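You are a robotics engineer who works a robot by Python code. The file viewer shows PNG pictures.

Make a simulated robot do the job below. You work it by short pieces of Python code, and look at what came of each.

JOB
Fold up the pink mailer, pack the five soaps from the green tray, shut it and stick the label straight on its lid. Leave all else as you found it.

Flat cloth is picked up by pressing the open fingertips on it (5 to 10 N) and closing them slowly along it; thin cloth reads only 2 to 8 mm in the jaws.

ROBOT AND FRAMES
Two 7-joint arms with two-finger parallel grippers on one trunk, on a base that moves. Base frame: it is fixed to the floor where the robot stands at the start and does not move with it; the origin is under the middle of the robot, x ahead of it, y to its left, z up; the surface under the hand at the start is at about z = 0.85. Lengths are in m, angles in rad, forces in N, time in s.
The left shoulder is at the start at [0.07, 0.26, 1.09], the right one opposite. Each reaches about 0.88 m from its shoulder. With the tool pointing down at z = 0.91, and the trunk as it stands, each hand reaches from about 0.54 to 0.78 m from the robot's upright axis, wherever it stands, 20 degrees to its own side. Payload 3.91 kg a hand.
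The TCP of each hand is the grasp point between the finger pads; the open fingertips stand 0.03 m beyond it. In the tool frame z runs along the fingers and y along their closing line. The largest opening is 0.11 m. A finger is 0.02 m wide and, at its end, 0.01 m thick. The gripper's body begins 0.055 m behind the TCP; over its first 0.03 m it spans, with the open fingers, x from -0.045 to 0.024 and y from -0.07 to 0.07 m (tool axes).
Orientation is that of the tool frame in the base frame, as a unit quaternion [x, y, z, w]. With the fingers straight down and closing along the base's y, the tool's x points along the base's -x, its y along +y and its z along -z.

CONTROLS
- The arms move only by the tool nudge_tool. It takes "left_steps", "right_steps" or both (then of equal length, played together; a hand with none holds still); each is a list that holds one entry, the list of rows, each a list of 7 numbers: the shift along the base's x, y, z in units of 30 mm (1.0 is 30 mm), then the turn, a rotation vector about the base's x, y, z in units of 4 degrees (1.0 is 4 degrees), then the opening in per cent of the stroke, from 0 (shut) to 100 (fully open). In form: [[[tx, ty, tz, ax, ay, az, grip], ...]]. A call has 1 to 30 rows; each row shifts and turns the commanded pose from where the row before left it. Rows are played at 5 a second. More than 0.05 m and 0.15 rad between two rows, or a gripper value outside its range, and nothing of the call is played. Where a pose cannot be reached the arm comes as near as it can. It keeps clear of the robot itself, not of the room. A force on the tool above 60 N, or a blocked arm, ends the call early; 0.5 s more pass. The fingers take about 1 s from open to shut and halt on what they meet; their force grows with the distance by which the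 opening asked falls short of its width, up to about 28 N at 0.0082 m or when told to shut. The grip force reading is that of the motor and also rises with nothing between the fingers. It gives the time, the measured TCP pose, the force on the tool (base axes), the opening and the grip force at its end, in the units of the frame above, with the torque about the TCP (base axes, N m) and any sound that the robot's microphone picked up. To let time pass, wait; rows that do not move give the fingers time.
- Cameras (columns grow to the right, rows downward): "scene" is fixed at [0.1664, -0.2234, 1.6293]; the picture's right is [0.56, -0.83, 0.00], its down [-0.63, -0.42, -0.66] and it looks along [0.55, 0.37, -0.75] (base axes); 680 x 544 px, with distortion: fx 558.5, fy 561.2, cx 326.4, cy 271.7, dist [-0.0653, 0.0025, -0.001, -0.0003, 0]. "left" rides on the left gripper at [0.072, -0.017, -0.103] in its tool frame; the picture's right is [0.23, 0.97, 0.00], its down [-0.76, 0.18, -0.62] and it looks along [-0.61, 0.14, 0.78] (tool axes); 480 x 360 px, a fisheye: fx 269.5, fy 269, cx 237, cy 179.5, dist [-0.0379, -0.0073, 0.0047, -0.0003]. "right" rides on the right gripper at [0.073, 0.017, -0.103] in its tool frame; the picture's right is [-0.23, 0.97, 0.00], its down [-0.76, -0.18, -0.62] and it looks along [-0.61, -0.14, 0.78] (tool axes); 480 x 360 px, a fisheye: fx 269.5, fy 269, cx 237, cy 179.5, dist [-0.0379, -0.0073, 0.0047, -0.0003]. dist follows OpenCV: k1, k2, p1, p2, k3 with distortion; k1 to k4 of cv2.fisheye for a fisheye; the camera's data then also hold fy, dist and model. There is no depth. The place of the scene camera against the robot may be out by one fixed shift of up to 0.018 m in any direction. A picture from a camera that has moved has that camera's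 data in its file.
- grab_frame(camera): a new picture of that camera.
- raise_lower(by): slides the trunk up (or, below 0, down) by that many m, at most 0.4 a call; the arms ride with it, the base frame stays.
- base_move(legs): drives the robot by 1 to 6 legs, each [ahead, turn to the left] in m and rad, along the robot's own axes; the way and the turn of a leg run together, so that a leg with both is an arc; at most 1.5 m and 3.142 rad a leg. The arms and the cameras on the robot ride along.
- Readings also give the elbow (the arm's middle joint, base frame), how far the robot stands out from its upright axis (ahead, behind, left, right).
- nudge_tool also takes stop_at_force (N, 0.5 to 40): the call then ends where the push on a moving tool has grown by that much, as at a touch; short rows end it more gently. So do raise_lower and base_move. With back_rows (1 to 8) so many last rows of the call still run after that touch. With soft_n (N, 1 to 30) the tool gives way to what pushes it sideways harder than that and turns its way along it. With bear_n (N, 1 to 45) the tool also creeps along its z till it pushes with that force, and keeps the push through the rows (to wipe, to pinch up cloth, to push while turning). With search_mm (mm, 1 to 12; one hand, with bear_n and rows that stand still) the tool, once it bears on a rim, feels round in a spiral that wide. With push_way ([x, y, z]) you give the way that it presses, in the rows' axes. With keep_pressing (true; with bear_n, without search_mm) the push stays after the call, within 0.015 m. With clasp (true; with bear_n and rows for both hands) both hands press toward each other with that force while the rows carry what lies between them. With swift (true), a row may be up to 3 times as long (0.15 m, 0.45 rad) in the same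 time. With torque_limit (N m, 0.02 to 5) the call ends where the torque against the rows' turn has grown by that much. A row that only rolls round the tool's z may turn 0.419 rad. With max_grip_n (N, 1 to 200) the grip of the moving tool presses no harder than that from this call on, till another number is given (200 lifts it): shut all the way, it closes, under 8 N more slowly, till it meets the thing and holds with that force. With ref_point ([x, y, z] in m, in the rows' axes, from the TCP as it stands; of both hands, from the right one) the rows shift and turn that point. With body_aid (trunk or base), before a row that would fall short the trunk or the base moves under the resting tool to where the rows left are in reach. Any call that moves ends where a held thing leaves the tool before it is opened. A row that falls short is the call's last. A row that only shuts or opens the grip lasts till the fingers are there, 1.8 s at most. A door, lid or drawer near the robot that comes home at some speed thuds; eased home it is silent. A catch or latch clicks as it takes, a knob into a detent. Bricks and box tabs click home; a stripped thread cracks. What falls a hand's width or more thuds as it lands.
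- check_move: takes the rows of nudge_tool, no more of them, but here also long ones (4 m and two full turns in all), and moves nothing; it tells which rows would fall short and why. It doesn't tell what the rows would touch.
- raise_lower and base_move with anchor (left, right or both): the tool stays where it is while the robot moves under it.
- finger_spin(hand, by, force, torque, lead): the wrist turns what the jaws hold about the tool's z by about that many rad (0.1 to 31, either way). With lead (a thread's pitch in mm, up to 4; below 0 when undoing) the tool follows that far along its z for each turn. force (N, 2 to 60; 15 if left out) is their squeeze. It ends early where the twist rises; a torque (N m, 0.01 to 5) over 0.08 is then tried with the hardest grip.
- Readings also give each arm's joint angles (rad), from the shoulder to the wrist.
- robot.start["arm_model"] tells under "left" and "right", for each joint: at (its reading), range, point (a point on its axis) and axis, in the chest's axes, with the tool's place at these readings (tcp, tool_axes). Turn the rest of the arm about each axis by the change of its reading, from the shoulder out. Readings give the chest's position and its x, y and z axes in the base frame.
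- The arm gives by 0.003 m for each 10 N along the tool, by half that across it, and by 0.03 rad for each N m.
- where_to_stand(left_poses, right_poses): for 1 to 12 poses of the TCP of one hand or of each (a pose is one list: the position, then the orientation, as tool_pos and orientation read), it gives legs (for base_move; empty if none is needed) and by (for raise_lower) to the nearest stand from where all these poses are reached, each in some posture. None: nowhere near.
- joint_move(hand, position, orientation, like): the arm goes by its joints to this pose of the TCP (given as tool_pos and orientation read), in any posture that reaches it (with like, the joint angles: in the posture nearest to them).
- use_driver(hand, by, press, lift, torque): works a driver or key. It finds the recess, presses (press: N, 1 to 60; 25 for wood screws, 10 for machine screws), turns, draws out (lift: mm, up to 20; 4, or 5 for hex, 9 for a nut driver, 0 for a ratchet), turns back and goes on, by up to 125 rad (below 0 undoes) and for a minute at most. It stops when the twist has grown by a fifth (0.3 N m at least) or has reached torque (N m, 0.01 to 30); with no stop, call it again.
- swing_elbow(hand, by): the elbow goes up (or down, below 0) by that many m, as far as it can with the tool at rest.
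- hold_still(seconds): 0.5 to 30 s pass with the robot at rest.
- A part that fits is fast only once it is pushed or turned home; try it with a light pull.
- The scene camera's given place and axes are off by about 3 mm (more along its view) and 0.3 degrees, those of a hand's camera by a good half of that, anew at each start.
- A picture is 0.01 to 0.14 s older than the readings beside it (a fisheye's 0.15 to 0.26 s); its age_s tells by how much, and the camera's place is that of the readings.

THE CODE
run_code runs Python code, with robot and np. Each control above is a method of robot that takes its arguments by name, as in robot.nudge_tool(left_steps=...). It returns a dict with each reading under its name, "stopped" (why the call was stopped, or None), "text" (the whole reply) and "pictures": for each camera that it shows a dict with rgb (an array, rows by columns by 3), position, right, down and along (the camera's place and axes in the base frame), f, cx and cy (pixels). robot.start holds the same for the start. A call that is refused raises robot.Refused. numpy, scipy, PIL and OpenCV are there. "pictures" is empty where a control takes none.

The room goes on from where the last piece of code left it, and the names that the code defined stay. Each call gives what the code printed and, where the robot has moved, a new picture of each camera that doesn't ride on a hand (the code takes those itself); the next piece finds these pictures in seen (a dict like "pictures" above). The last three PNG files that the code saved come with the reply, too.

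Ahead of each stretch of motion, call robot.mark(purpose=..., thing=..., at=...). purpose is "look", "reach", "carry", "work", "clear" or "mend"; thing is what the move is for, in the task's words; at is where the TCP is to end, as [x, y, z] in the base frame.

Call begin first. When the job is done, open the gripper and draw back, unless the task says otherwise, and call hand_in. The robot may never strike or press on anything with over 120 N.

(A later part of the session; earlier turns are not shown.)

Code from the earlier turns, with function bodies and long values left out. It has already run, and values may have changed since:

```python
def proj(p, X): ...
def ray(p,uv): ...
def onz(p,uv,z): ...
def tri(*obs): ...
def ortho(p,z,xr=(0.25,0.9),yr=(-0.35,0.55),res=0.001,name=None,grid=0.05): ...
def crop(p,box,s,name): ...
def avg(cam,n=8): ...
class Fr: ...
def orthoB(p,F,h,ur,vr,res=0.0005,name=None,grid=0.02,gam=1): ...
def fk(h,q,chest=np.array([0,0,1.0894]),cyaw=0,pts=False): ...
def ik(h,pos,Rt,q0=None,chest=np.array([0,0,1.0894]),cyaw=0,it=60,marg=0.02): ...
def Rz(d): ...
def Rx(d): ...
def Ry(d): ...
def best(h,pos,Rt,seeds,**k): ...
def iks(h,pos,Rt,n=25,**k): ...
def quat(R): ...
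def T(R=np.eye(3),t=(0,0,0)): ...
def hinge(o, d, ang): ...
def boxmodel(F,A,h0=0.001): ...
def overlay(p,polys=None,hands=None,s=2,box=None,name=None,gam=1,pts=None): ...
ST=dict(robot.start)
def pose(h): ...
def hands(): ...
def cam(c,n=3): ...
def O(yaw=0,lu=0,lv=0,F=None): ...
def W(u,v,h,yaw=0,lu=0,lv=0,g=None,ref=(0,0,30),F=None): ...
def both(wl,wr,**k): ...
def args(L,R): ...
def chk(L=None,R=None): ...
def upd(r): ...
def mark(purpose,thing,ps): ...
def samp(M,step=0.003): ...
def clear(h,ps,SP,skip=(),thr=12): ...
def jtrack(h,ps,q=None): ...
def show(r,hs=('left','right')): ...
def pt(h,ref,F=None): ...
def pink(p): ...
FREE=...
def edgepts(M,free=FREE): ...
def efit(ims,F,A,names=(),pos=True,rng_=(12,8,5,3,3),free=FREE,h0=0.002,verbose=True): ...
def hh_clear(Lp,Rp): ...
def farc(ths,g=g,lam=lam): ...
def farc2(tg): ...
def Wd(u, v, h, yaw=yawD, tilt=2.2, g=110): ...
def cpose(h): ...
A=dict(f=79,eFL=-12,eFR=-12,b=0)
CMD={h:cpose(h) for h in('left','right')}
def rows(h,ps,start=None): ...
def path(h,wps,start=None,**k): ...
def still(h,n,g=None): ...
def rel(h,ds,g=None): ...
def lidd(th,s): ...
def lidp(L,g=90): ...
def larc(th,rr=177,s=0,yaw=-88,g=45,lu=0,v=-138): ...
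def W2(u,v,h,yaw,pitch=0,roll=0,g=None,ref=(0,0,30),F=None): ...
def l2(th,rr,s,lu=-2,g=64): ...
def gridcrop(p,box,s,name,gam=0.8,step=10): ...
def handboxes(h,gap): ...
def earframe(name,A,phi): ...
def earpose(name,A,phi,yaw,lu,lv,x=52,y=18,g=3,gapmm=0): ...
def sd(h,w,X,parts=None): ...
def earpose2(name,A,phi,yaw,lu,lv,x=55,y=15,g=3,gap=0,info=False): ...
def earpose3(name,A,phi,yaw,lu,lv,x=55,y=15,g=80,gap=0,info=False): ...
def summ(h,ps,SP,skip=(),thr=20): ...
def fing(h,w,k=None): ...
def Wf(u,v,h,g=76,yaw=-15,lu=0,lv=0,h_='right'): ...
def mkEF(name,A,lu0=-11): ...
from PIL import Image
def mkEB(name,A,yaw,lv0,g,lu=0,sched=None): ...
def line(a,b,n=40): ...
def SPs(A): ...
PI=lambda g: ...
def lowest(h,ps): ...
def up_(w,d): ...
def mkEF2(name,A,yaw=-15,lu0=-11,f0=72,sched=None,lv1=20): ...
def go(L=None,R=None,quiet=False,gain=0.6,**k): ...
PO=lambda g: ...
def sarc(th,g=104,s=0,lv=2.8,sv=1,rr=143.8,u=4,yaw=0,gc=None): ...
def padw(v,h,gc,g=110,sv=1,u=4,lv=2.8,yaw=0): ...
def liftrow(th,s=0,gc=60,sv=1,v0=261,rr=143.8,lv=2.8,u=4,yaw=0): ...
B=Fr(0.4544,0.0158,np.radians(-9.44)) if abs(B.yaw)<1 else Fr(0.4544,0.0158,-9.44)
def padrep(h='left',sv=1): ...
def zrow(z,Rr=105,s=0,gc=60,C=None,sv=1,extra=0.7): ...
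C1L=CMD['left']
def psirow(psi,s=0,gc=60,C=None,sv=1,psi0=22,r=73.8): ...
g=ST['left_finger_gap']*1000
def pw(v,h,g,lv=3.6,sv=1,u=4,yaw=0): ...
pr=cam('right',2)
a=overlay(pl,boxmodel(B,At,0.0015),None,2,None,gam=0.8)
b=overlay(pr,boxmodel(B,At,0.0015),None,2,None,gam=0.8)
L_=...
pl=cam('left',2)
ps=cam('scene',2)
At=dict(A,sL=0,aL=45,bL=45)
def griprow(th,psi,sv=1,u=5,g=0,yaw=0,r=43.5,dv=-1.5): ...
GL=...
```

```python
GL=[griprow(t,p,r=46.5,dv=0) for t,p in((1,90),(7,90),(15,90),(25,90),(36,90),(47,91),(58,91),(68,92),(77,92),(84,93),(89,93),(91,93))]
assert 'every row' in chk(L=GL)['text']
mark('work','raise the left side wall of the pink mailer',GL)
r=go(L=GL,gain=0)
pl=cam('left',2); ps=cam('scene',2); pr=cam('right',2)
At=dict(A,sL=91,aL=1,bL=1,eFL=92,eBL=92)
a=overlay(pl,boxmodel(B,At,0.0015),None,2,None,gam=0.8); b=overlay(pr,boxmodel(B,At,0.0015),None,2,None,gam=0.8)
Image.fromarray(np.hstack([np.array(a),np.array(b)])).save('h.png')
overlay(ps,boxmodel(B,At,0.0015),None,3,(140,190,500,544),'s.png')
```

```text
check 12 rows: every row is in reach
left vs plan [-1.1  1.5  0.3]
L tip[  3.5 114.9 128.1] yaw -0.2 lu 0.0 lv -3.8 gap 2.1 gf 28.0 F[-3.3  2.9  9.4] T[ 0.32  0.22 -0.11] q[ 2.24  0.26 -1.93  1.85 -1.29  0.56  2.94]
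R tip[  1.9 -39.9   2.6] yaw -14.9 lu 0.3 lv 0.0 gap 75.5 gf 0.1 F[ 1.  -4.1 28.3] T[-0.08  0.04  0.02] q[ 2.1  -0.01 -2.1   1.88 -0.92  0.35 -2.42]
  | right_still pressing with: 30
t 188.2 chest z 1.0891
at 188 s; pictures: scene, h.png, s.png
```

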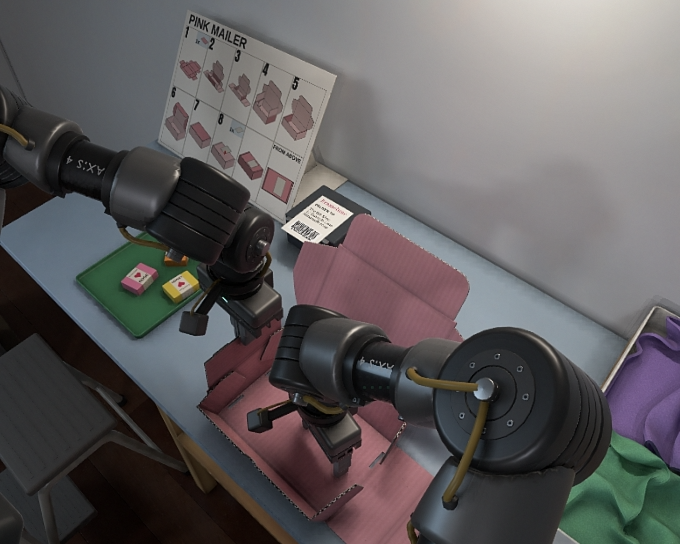

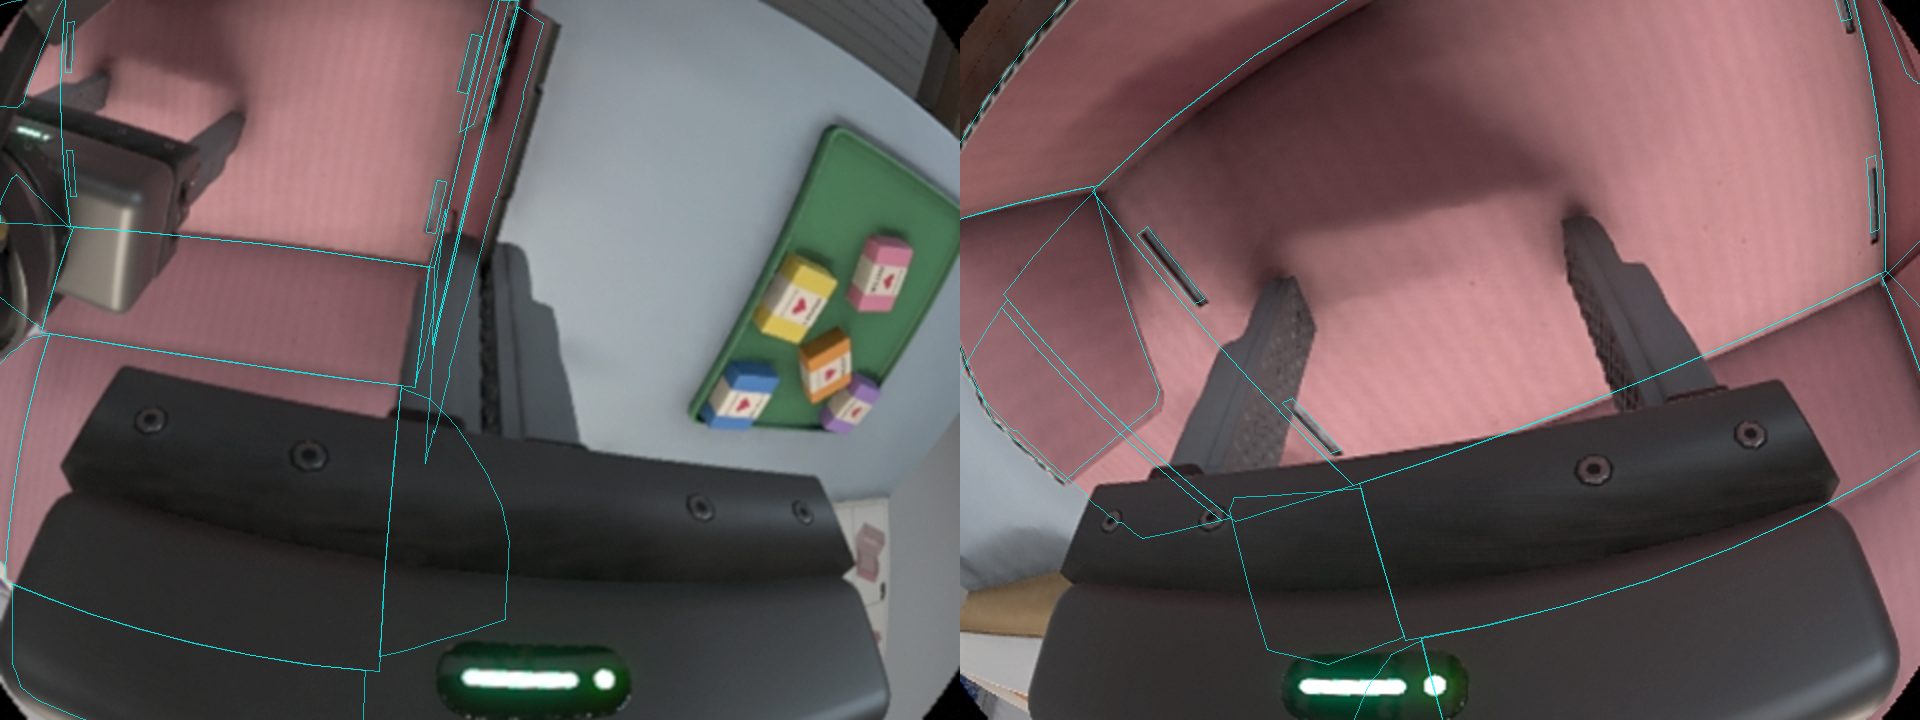

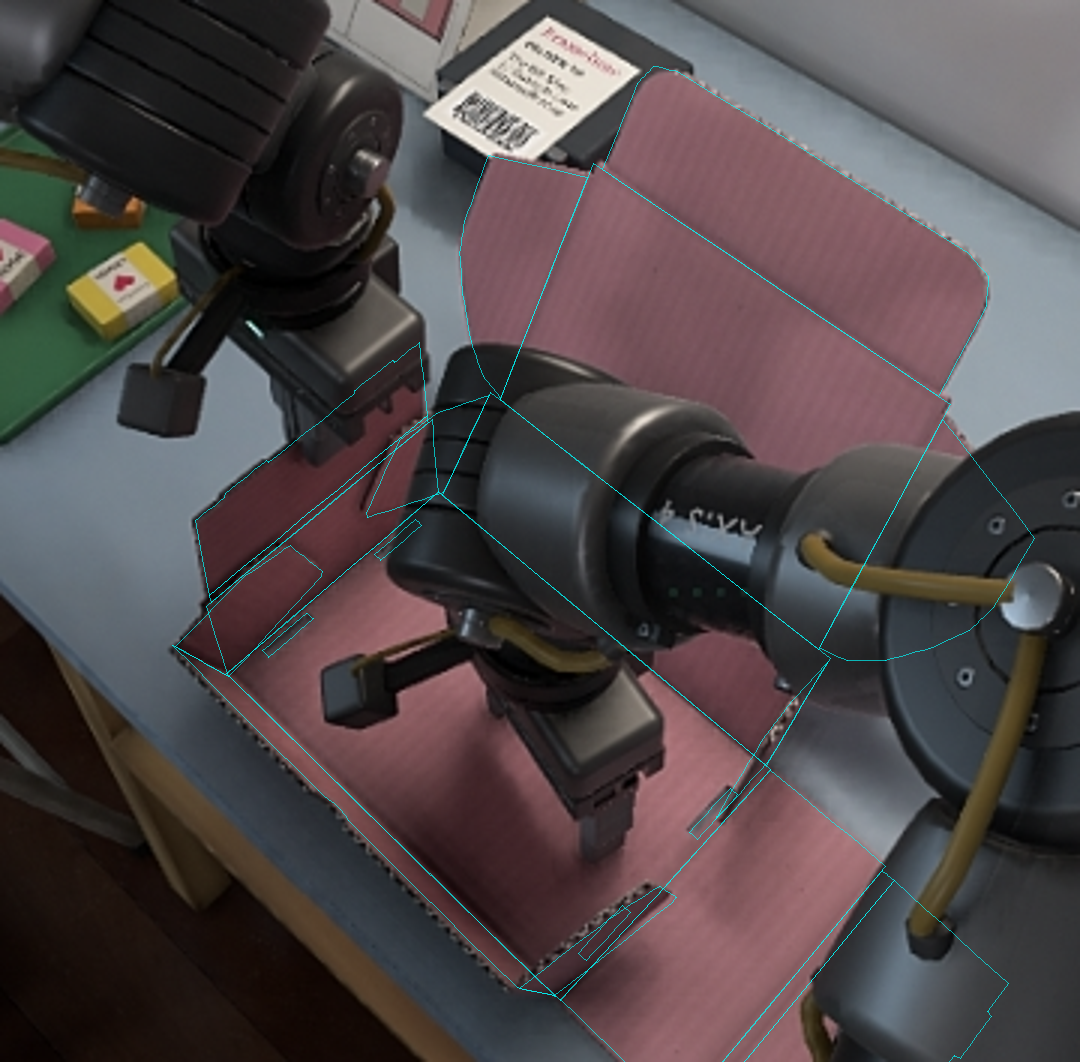

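```python
def rollw(v,h,gam,g,sv=1,u=2,yaw=0,lu=0,back=7):
    """inner fingertip's contact point at (|v|,h)"""
    return W(u,sv*v,h,yaw,lu,sv*gam,g=g,ref=(0,-sv*(g/2+back),30))
def outtip(w,sv=1): return (B.l(w[0]+w[1]@np.array([0,sv*w[2]/2,30])/1000)*1000).round(0)
RL=[(176,100,45,56,7),(160,104,45,56,7),(140,106,45,56,7),(120,107,45,56,7),(100,104,45,56,7),(82,96,40,53,7),(70,85,34,52,6),(65,73,27,54,4),(65,60,21,56,1),(68,47,15,52,0),(75,36,10,44,0),(85,28,5,34,0),(97,23,2,21,0),(108,22,0,10,0)]
Aup=dict(A,f=90,b=90,eFL=90,eBL=90)
for yaw in(0,-5):
    ws=[rollw(v,h,gm,g,yaw=yaw*min(1,gm/20),back=bk) for v,h,gm,g,bk in RL]
    q=None
    for w in ws:
        q,e=jtrack('left',[w],q)
        print(yaw,outtip(w),q,e,summ('left',[w],SPs(Aup),skip=('iL','sL','aL'),thr=15))
def earpt(name,ang,phi,x,y):
    E,a,d,m=earframe(name,{'b':ang,'f':ang},phi); return E+x*d+y*a
for b in(54,60,65,70,75,80,85,90): print(b,earpt('eBR',b,83,45,63).round(1),earpt('eFR',b,77,45,63).round(1))
Rw=W(0,-121,64.5,-90,g=62)
print(summ('right',[Rw],SPs(Aup),thr=20),jtrack('right',path('right',[W(2,-45,100,-20,g=76),Rw])))
```

```text
0 [  2. 221.  55.] [ 1.89  0.95 -1.88  1.84 -0.84  0.71  2.56] 0.0002 {}
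0 [  2. 205.  59.] [ 1.89  0.93 -1.86  1.86 -0.82  0.68  2.61] 0.0 {}
0 [  2. 185.  61.] [ 1.88  0.9  -1.84  1.89 -0.8   0.65  2.67] 0.0 {}
0 [  2. 165.  62.] [ 1.87  0.88 -1.82  1.92 -0.77  0.61  2.72] 0.0 {}
0 [  2. 145.  59.] [ 1.85  0.84 -1.81  1.94 -0.75  0.57  2.77] 0.0 {'dL': (14.5, 'motor', 0)}
0 [  2. 128.  57.] [ 1.88  0.77 -1.81  1.96 -0.79  0.5   2.82] 0.0 {'eFL': (14.8, 'tip', 0), 'eBL': (14.5, 'tip', 0), 'dL': (7.0, 'motor', 0)}
0 [  2. 118.  53.] [ 1.91  0.69 -1.83  1.98 -0.85  0.45  2.87] 0.0 {'eFL': (4.6, 'tip', 0), 'eBL': (4.6, 'tip', 0), 'dL': (6.2, 'motor', 0)}
0 [  2. 117.  47.] [ 1.95  0.61 -1.85  1.98 -0.92  0.41  2.92] 0.0 {'eFL': (3.2, 'tip', 0), 'eBL': (3.2, 'tip', 0), 'lid': (13.6, 'motor', 0), 'dL': (5.5, 'motor', 0)}
0 [  2. 118.  40.] [ 1.97  0.53 -1.87  1.98 -0.98  0.37  2.95] 0.0 {'eFL': (4.7, 'tip', 0), 'eBL': (4.7, 'tip', 0), 'lid': (9.3, 'wrist', 0), 'tuck': (10.7, 'wrist', 0), 'dL': (5.1, 'motor', 0)}
0 [  2. 118.  34.] [ 1.99  0.46 -1.9   1.97 -1.03  0.35  2.98] 0.0 {'eFL': (4.7, 'tip', 0), 'eBL': (4.7, 'tip', 0), 'lid': (6.0, 'motor', 0), 'tuck': (5.1, 'wrist', 0), 'dL': (5.5, 'motor', 0)}
0 [  2. 118.  28.] [ 2.01  0.4  -1.92  1.96 -1.08  0.33  3.  ] 0.0 {'eFL': (5.0, 'tip', 0), 'eBL': (5.0, 'tip', 0), 'lid': (6.4, 'motor', 0), 'tuck': (2.0, 'wrist', 0), 'dL': (6.6, 'motor', 0)}
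0 [  2. 119.  25.] [ 1.98  0.36 -1.88  1.94 -1.19  0.31  3.  ] 0.0001 {'eFL': (5.5, 'tip', 0), 'eBL': (5.4, 'tip', 0), 'lid': (7.0, 'motor', 0), 'tuck': (1.5, 'wrist', 0), 'dL': (7.3, 'motor', 0)}
0 [  2. 118.  22.] [ 1.96  0.33 -1.87  1.94 -1.25  0.29  3.  ] 0.0001 {'eFL': (4.5, 'tip', 0), 'eBL': (4.5, 'tip', 0), 'lid': (7.7, 'motor', 0), 'tuck': (1.5, 'wrist', 0), 'dL': (7.7, 'motor', 0)}
0 [  2. 118.  22.] [ 1.97  0.32 -1.88  1.93 -1.27  0.29  3.  ] 0.0 {'eFL': (4.5, 'tip', 0), 'eBL': (4.5, 'tip', 0), 'lid': (7.7, 'motor', 0), 'tuck': (1.5, 'wrist', 0), 'dL': (7.7, 'motor', 0)}
-5 [  7. 220.  56.] [ 1.9   0.94 -1.89  1.82 -0.83  0.71  2.47] 0.0 {}
-5 [  7. 204.  60.] [ 1.89  0.92 -1.87  1.85 -0.81  0.69  2.52] 0.0 {}
-5 [  7. 184.  62.] [ 1.88  0.9  -1.85  1.88 -0.79  0.65  2.58] 0.0 {}
-5 [  7. 164.  63.] [ 1.87  0.87 -1.83  1.91 -0.77  0.62  2.63] 0.0 {}
-5 [  7. 144.  60.] [ 1.85  0.84 -1.81  1.93 -0.75  0.57  2.68] 0.0 {'dL': (11.3, 'motor', 0)}
-5 [  7. 128.  58.] [ 1.88  0.76 -1.81  1.95 -0.79  0.51  2.73] 0.0 {'eBL': (13.7, 'tip', 0), 'dL': (6.0, 'motor', 0)}
-5 [  7. 118.  53.] [ 1.91  0.69 -1.83  1.96 -0.85  0.45  2.78] 0.0 {'eFL': (5.5, 'tip', 0), 'eBL': (4.2, 'tip', 0), 'dL': (4.6, 'motor', 0)}
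-5 [  7. 116.  47.] [ 1.95  0.6  -1.85  1.97 -0.92  0.41  2.82] 0.0 {'eFL': (4.3, 'tip', 0), 'eBL': (2.4, 'tip', 0), 'lid': (10.7, 'motor', 0), 'dL': (3.3, 'motor', 0)}
-5 [  7. 118.  40.] [ 1.97  0.53 -1.88  1.96 -0.98  0.38  2.85] 0.0 {'eFL': (5.7, 'tip', 0), 'eBL': (4.4, 'tip', 0), 'lid': (8.1, 'motor', 0), 'tuck': (10.8, 'wrist', 0), 'dL': (2.5, 'motor', 0)}
-5 [  5. 118.  34.] [ 1.99  0.46 -1.9   1.96 -1.03  0.35  2.91] 0.0 {'eFL': (5.3, 'tip', 0), 'eBL': (4.4, 'tip', 0), 'lid': (5.3, 'motor', 0), 'tuck': (5.1, 'wrist', 0), 'dL': (3.8, 'motor', 0)}
-5 [  4. 118.  28.] [ 2.    0.4  -1.92  1.96 -1.08  0.33  2.95] 0.0 {'eFL': (5.4, 'tip', 0), 'eBL': (4.5, 'tip', 0), 'lid': (6.2, 'motor', 0), 'tuck': (2.9, 'wrist', 0), 'dL': (5.7, 'motor', 0)}
-5 [  3. 119.  25.] [ 2.01  0.35 -1.94  1.95 -1.13  0.32  2.99] 0.0 {'eFL': (5.7, 'tip', 0), 'eBL': (5.3, 'tip', 0), 'lid': (7.0, 'motor', 0), 'tuck': (2.1, 'wrist', 0), 'dL': (6.7, 'motor', 0)}
-5 [  2. 118.  22.] [ 1.99  0.33 -1.92  1.94 -1.2   0.3   3.  ] 0.0001 {'eFL': (4.6, 'tip', 0), 'eBL': (4.5, 'tip', 0), 'lid': (7.7, 'motor', 0), 'tuck': (1.7, 'wrist', 0), 'dL': (7.6, 'motor', 0)}
-5 [  2. 118.  22.] [ 1.97  0.32 -1.88  1.93 -1.27  0.29  3.  ] 0.0001 {'eFL': (4.5, 'tip', 0), 'eBL': (4.5, 'tip', 0), 'lid': (7.7, 'motor', 0), 'tuck': (1.5, 'wrist', 0), 'dL': (7.7, 'motor', 0)}
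54 [  75.9 -118.8   78.7] [ -76.6 -123.4   78.2]
60 [  67.8 -118.8   78.4] [ -68.5 -123.4   78. ]
65 [  61.1 -118.8   77.5] [ -61.9 -123.4   77.1]
70 [  54.6 -118.8   76. ] [ -55.3 -123.4   75.7]
75 [  48.2 -118.8   73.9] [ -49.  -123.4   73.7]
80 [  42.  -118.8   71.3] [ -42.8 -123.4   71.2]
85 [  36.  -118.8   68.2] [ -36.8 -123.4   68.1]
90 [  30.3 -118.8   64.5] [ -31.2 -123.4   64.5]
{'eFR': (-0.6, 'tip', 0), 'eBR': (-0.6, 'tip', 0), 'lid': (1.3, 'body2', 0), 'tuck': (1.3, 'body2', 0), 'dR': (2.3, 'body2', 0)} (array([ 2.17,  0.25, -1.96,  2.06, -1.1 ,  0.41, -1.19]), np.float64(0.0002))
at 188 s; pictures: none, as the robot has not moved
```

```python
L0_=rollw(190,118,42,56,u=0,yaw=-3,lu=3)
L_=[(CMD['left'][0]+np.array([0,0,0.003]),CMD['left'][1],30)]
L_+=path('left',[W(4,128,143,-1,0,2,g=56),W(2,160,156,-2,1,15,g=56),W(1,196,135,-3,2,30,g=56),L0_],start=L_[0],v=0.03)
print(len(L_),summ('left',L_,SPs(dict(A,sL=42,aL=30,bL=30)),thr=25))
assert 'every row' in chk(L=L_)['text']
mark('clear','left side wall of the pink mailer',L_)
r=go(L=L_)
pl=cam('left',3); ps=cam('scene',3); pr=cam('right',3)
At=dict(A,sL=42,aL=28,bL=28)
a=overlay(pl,boxmodel(B,At,0.0015),None,2,None,gam=0.8); b=overlay(pr,boxmodel(B,At,0.0015),None,2,None,gam=0.8)
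Image.fromarray(np.hstack([np.array(a),np.array(b)])).save('h.png')
overlay(ps,boxmodel(B,At,0.0015),None,3,(140,190,500,544),'s.png')
```

```text
10 {'iL': (17.3, 'tip', 1)}
check 10 rows: every row is in reach
left vs plan [ 1.2 -0.2 -1.3]
L tip[  4.4 215.9  93.4] yaw -2.9 lu 3.4 lv 41.9 gap 55.8 gf 0.1 F[-0.6  0.2  0.6] T[-0.02  0.01  0.01] q[ 1.98  0.96 -1.92  1.86 -0.87  0.69  2.49]
R tip[  1.9 -39.9   2.6] yaw -14.9 lu 0.2 lv 0.0 gap 75.5 gf 0.1 F[-0.5 -5.5 29.3] T[-0.03  0.04 -0.01] q[ 2.1  -0.01 -2.09  1.88 -0.92  0.35 -2.42]
  | right_still pressing with: 30
t 190.7 chest z 1.0886
at 191 s; pictures: scene, h.png, s.png
```

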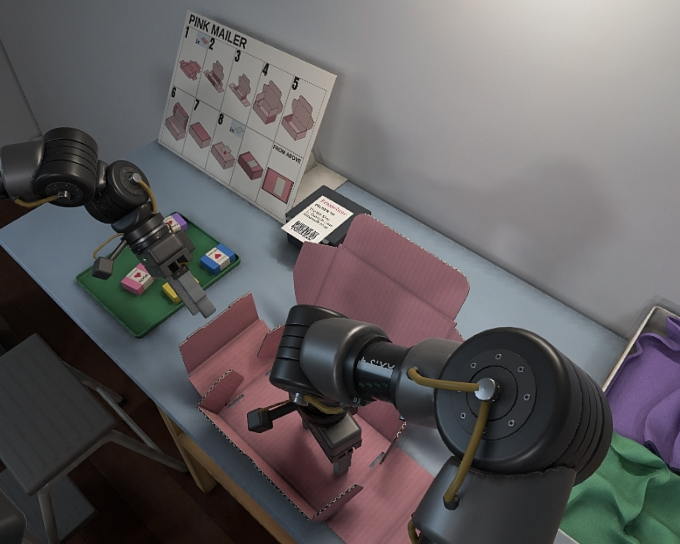

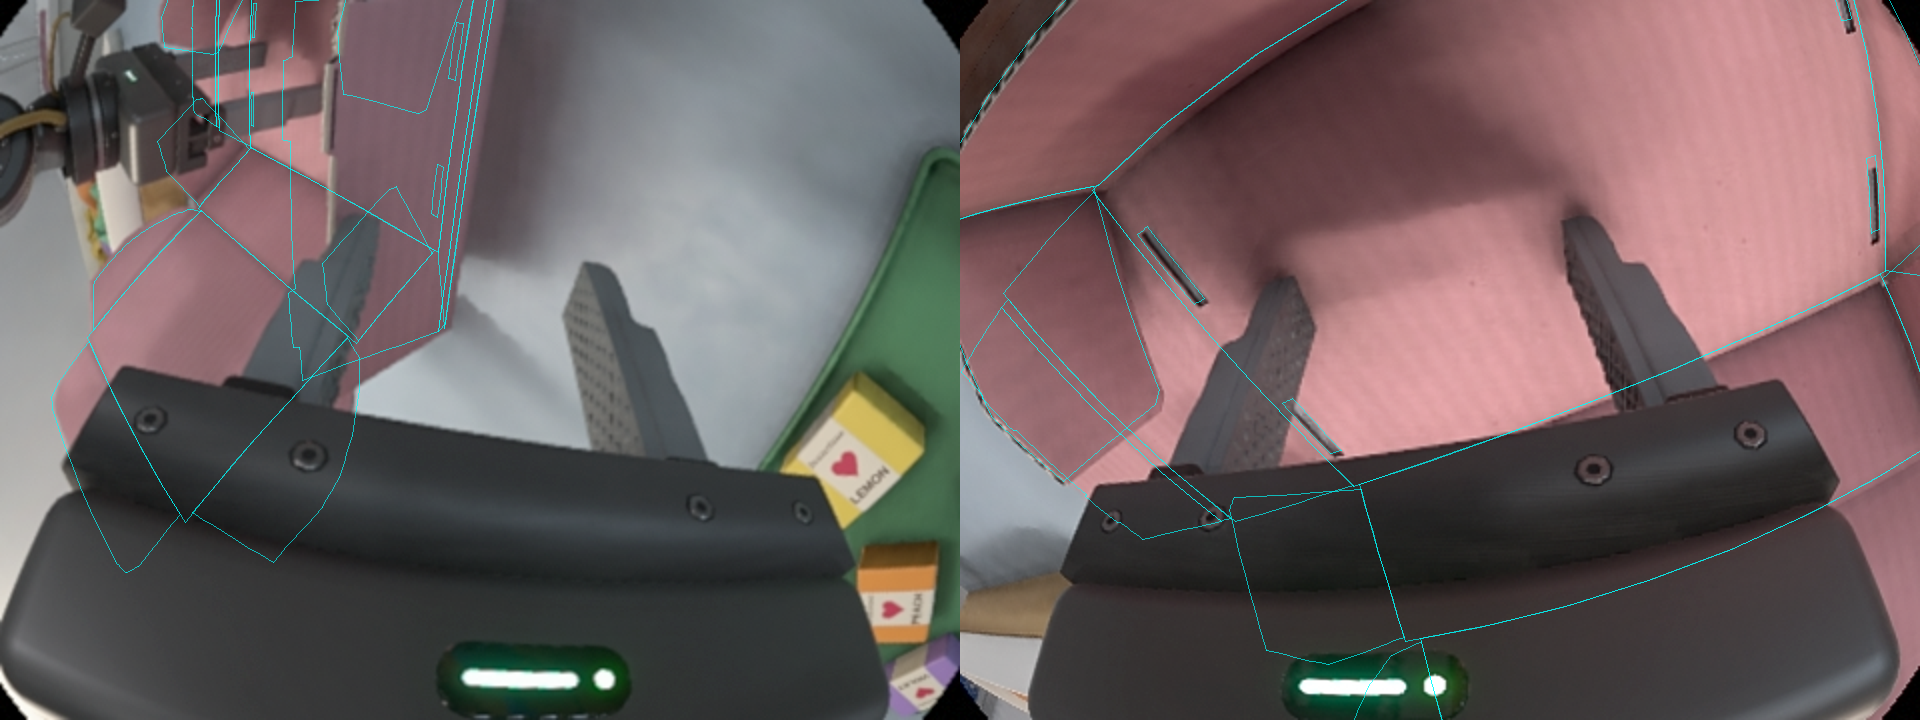

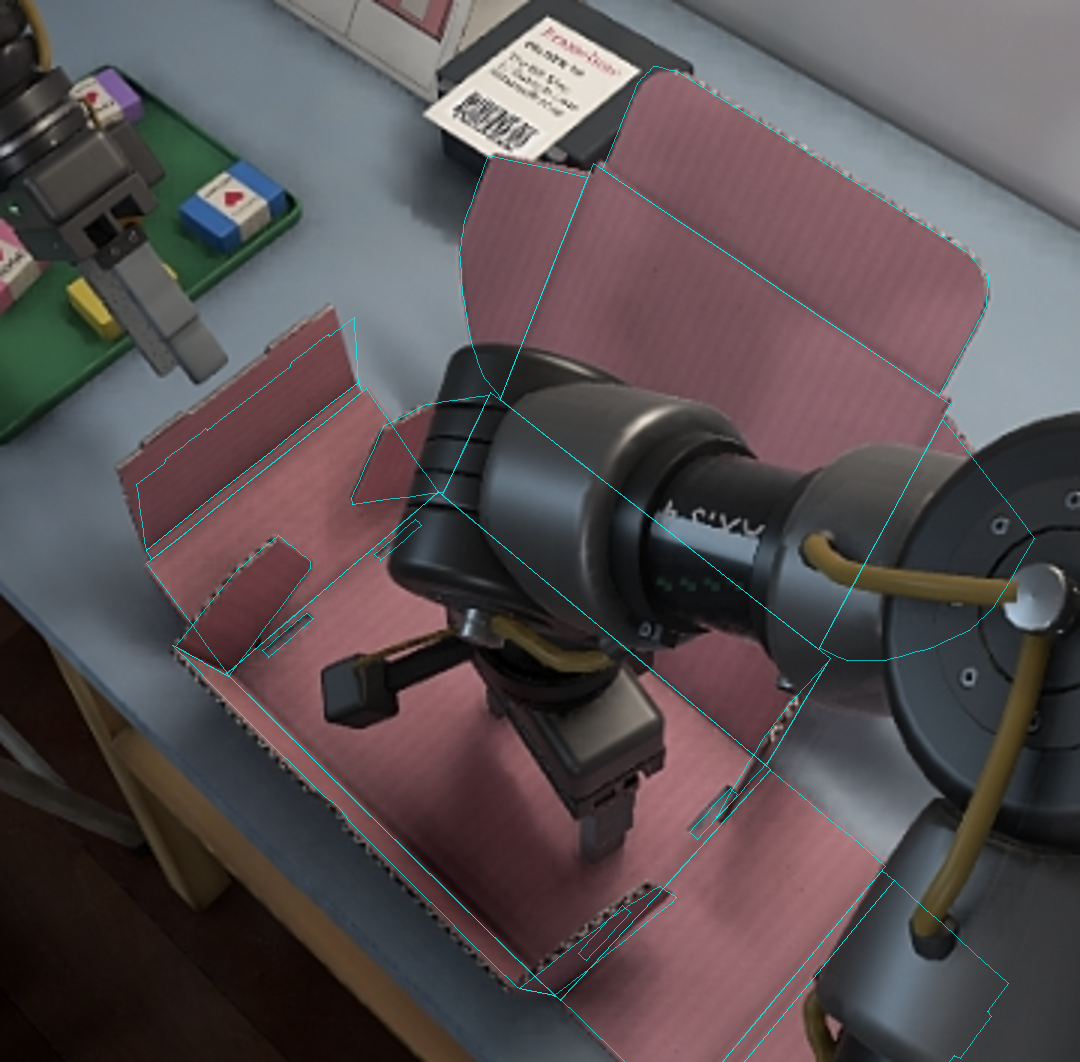

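```python
A.update(sL=42,aL=22,bL=21)
p0,R0_=pose('right')
up=[(p0+np.array([0,0,0.002]),R0_,76),(p0+np.array([0,0,0.02]),R0_,76)]
RP=W(29,-121,93,-90,g=110)
R_=up+path('right',[W(8,-50,65,-35,g=90),W(20,-85,102,-65,g=110),RP],start=up[-1],v=0.03,w=0.14)
print(len(R_),summ('right',R_[1:],SPs(A),thr=25))
assert 'every row' in chk(R=R_)['text']
mark('reach','right ears of the pink mailer',R_)
r=go(R=R_)
pl=cam('left',3); ps=cam('scene',3); pr=cam('right',3)
M=boxmodel(B,A,0.0015)
overlay(pr,M,None,3,None,'h.png',gam=0.8)
overlay(ps,M,None,3,(140,190,500,544),'s.png')
```

```text
14 {'base': (21.0, 'tip', 0), 'eFR': (19.6, 'tip', 12), 'eBR': (16.3, 'tip', 12)}
check 14 rows: every row is in reach
right vs plan [-0.3 -0.1 -3.1]
L tip[  7.1 216.5  93.1] yaw -2.8 lu 3.3 lv 41.9 gap 55.8 gf 0.2 F[ 0.4  0.9 -0.6] T[0.   0.   0.01] q[ 1.98  0.96 -1.91  1.86 -0.87  0.69  2.49]
R tip[  28.6 -120.8   89.9] yaw -90.2 lu -0.1 lv -0.6 gap 109.6 gf 0.1 F[-0.8 -0.  -0.1] T[-0.    0.01  0.01] q[ 2.2   0.27 -1.96  1.96 -1.14  0.48 -1.29]
t 194.6 chest z 1.0875
at 195 s; pictures: scene, h.png, s.png
```

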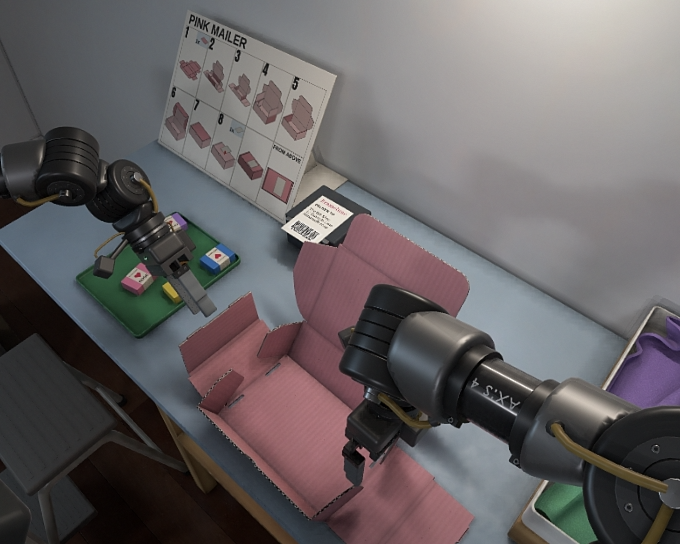

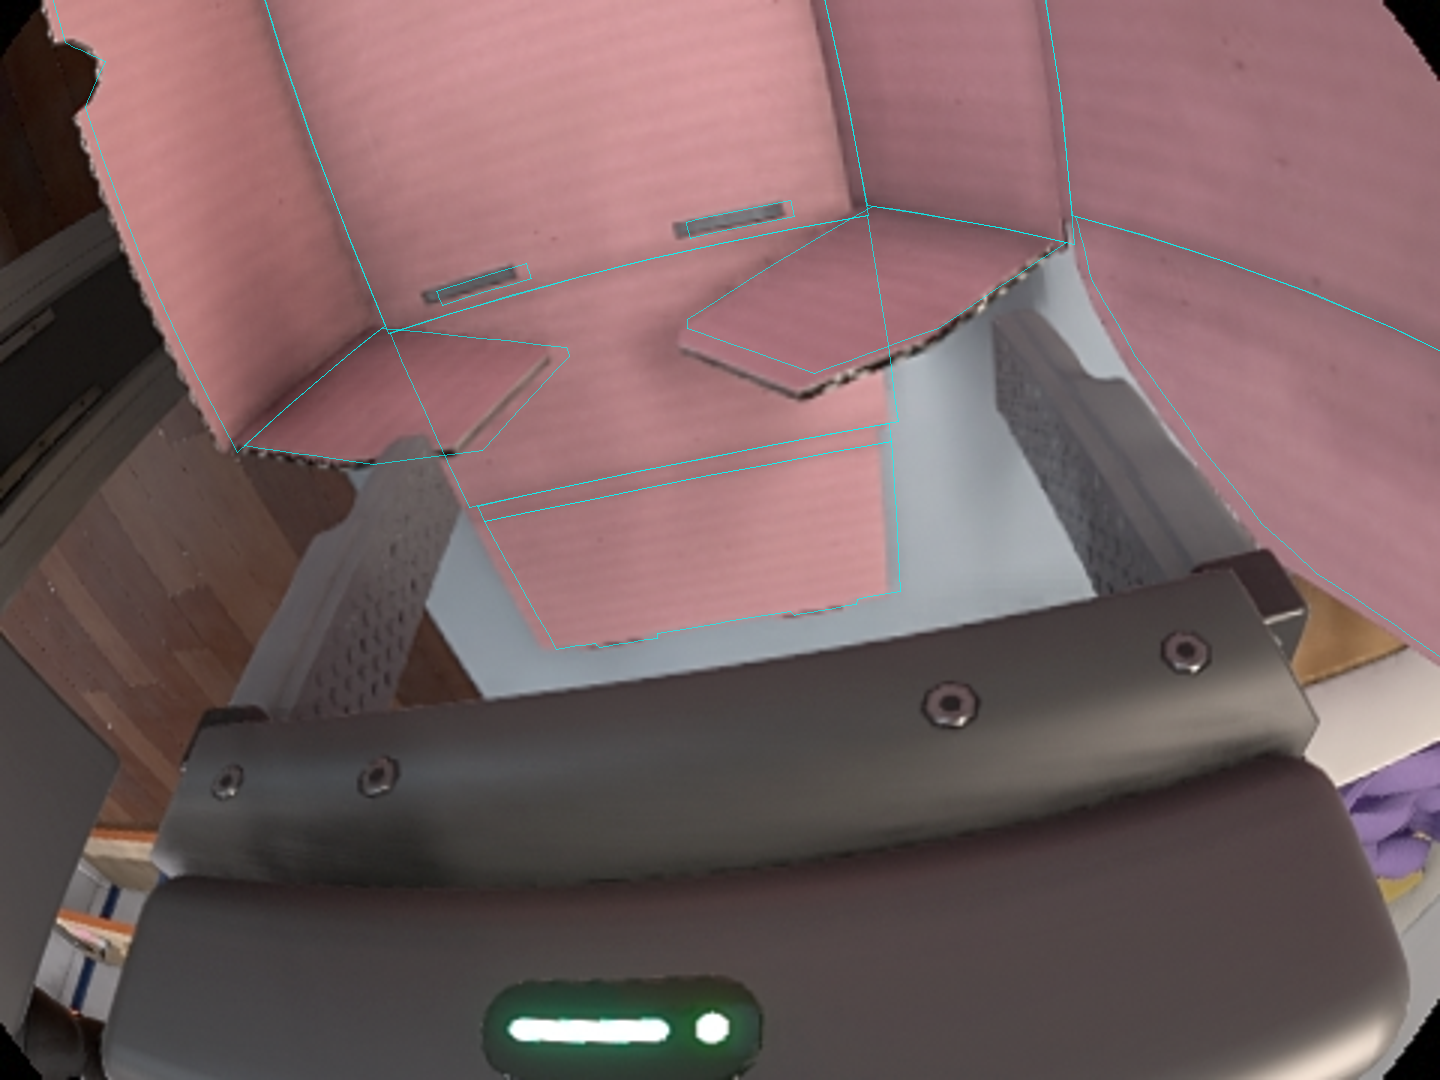

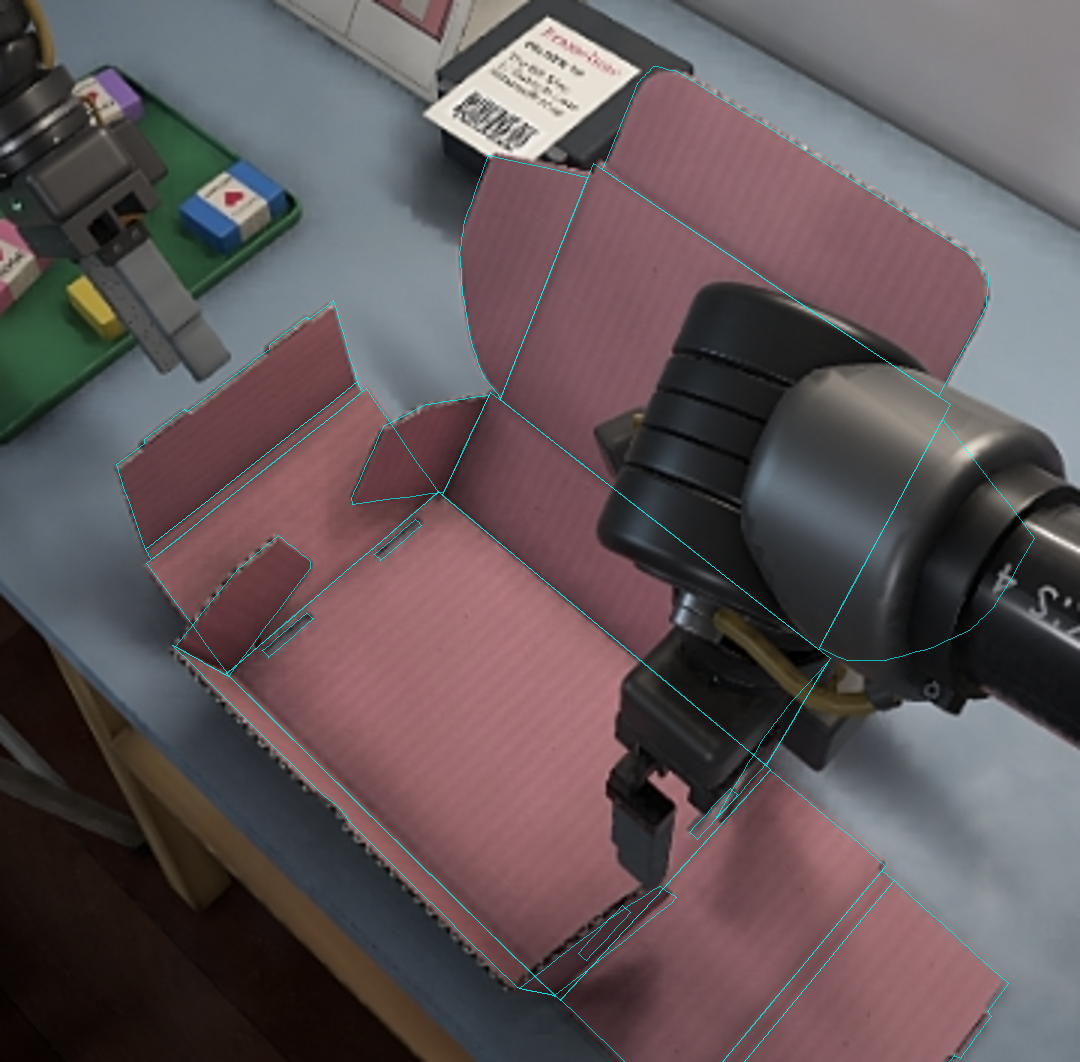

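```python
A.update(eBR=79,eFR=78,f=69)
def erow(ub,h,g,gc=None,v=-122.5):
    w=W(ub-g/2,v,h,-90,g=g); return (w[0],w[1],g if gc is None else gc)
R_=[erow(*x) for x in[(83.5,86,110),(82,79,110),(79,76.2,110),(73,76.2,110),(66,75.8,110),(61,75.2,110),(60,75,110),(60,75,110)]]
assert 'every row' in chk(R=R_)['text']
mark('work','stand up the front and back walls of the pink mailer',R_)
r=go(R=R_,quiet=False,gain=0)
ps=cam('scene',3); pr=cam('right',3)
M=boxmodel(B,dict(A,b=69,f=71),0.0015)
overlay(pr,M,None,3,None,'h.png',gam=0.8)
overlay(ps,M,None,3,(140,190,500,544),'s.png')
```

```text
check 8 rows: every row is in reach
right vs plan [ 0.3 -0.7  0.7]
L tip[  7.2 216.5  92.9] yaw -2.8 lu 3.3 lv 41.9 gap 55.8 gf 0.2 F[ 0.1 -1.3  0. ] T[-0.    0.02  0.01] q[ 1.98  0.96 -1.91  1.86 -0.87  0.69  2.49]
R tip[   5.5 -123.5   77.6] yaw -90.1 lu -0.2 lv 0.3 gap 109.5 gf 0.0 F[ 2.3 -0.9  6.3] T[-0.02  0.2   0.02] q[ 2.18  0.27 -1.93  2.05 -1.13  0.44 -1.2 ]
t 196.2 chest z 1.0876
at 196 s; pictures: scene, h.png, s.png
```

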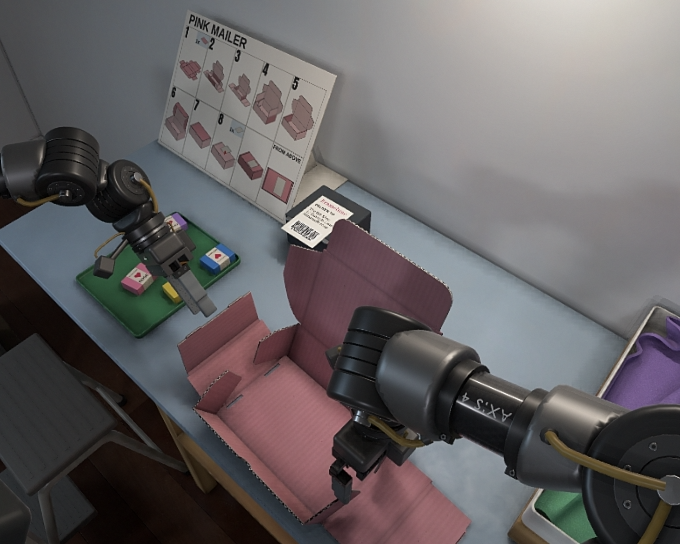

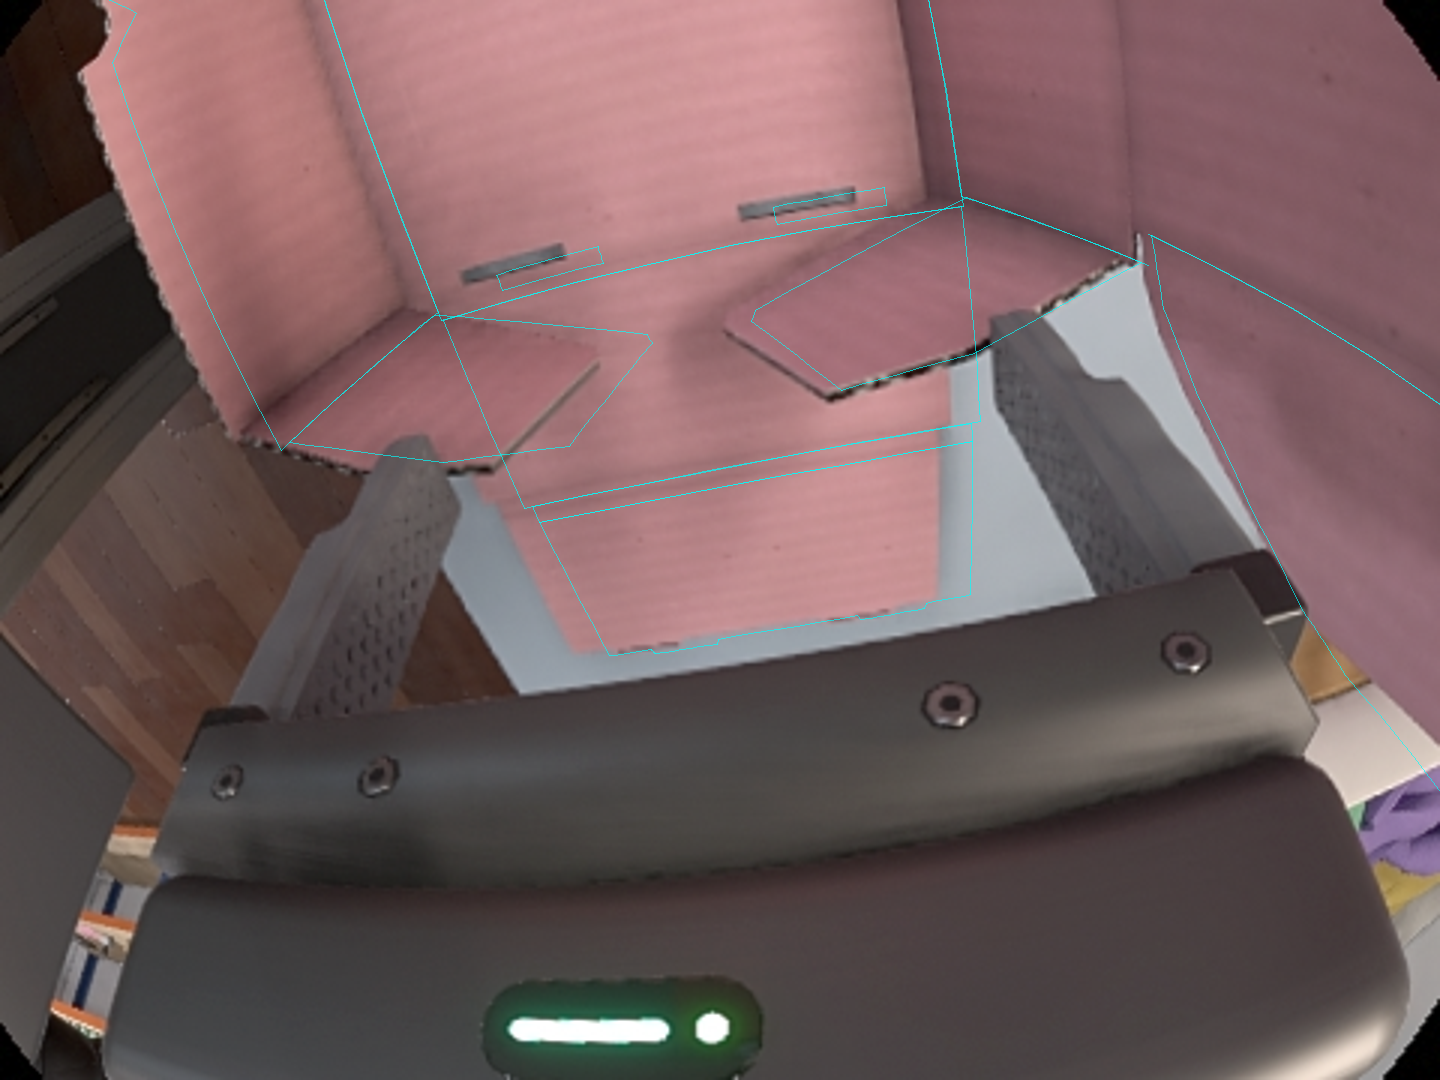

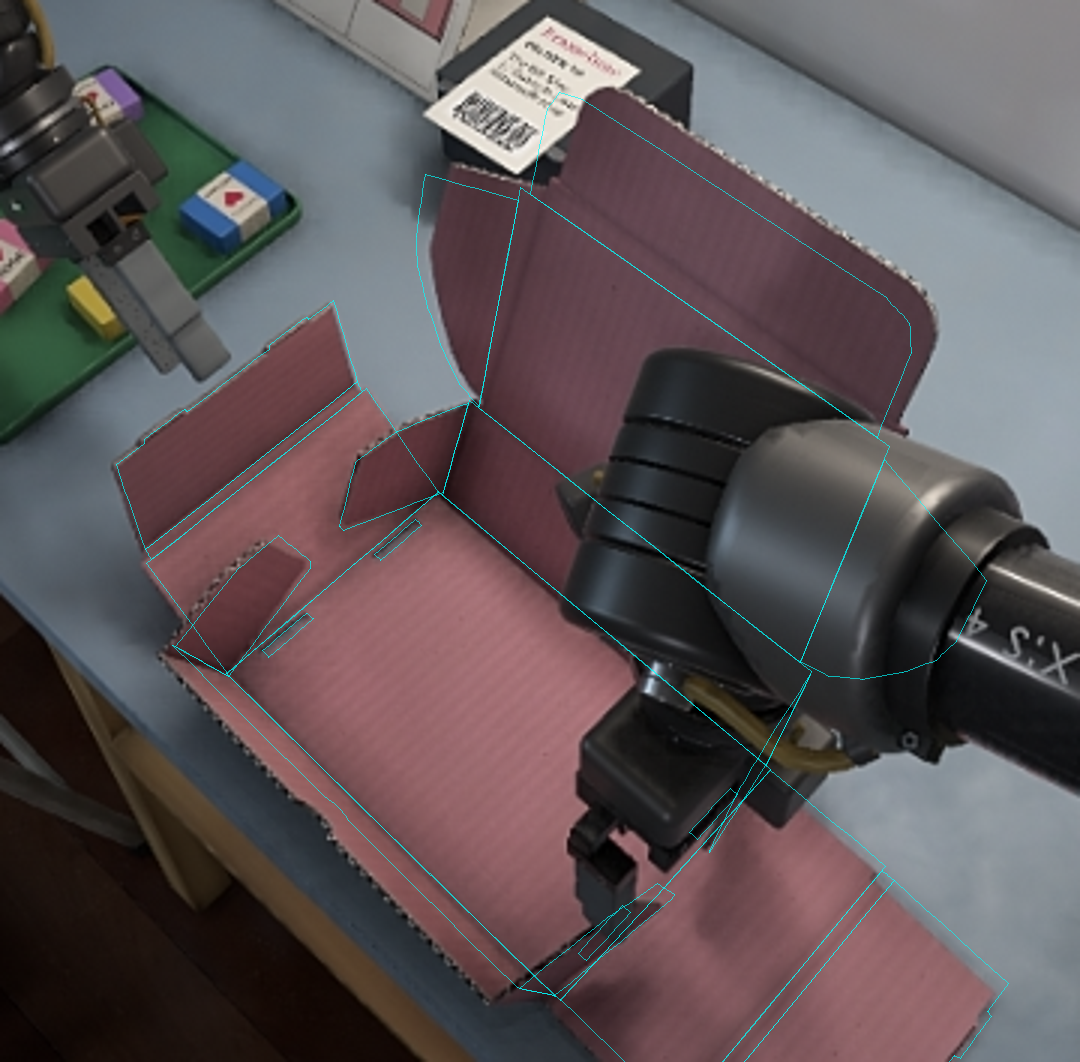

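```python
pl=cam('left',3)
F2,a2=efit([ps],B,dict(A,b=66),names=('b','lid','sL','aL'),pos=True,free={k:FREE[k] for k in('tuck','dL','iL','iR')})
print(B.l(F2.o)*1000)
a2.update(f=65)
M=boxmodel(F2,a2,0.0015)
overlay(pr,M,None,3,None,'h.png',gam=0.8)
overlay(ps,M,None,4,(160,260,500,544),'s.png')
```

```text
fit [-2.77  1.93 -1.16 65.31  5.2  34.54 32.74] n [88] rms 0.22 -> [0.4516 0.0177 0.85  ] -10.6
[-3.05052089  1.44626922  0.        ]
at 196 s; pictures: h.png, s.png
```

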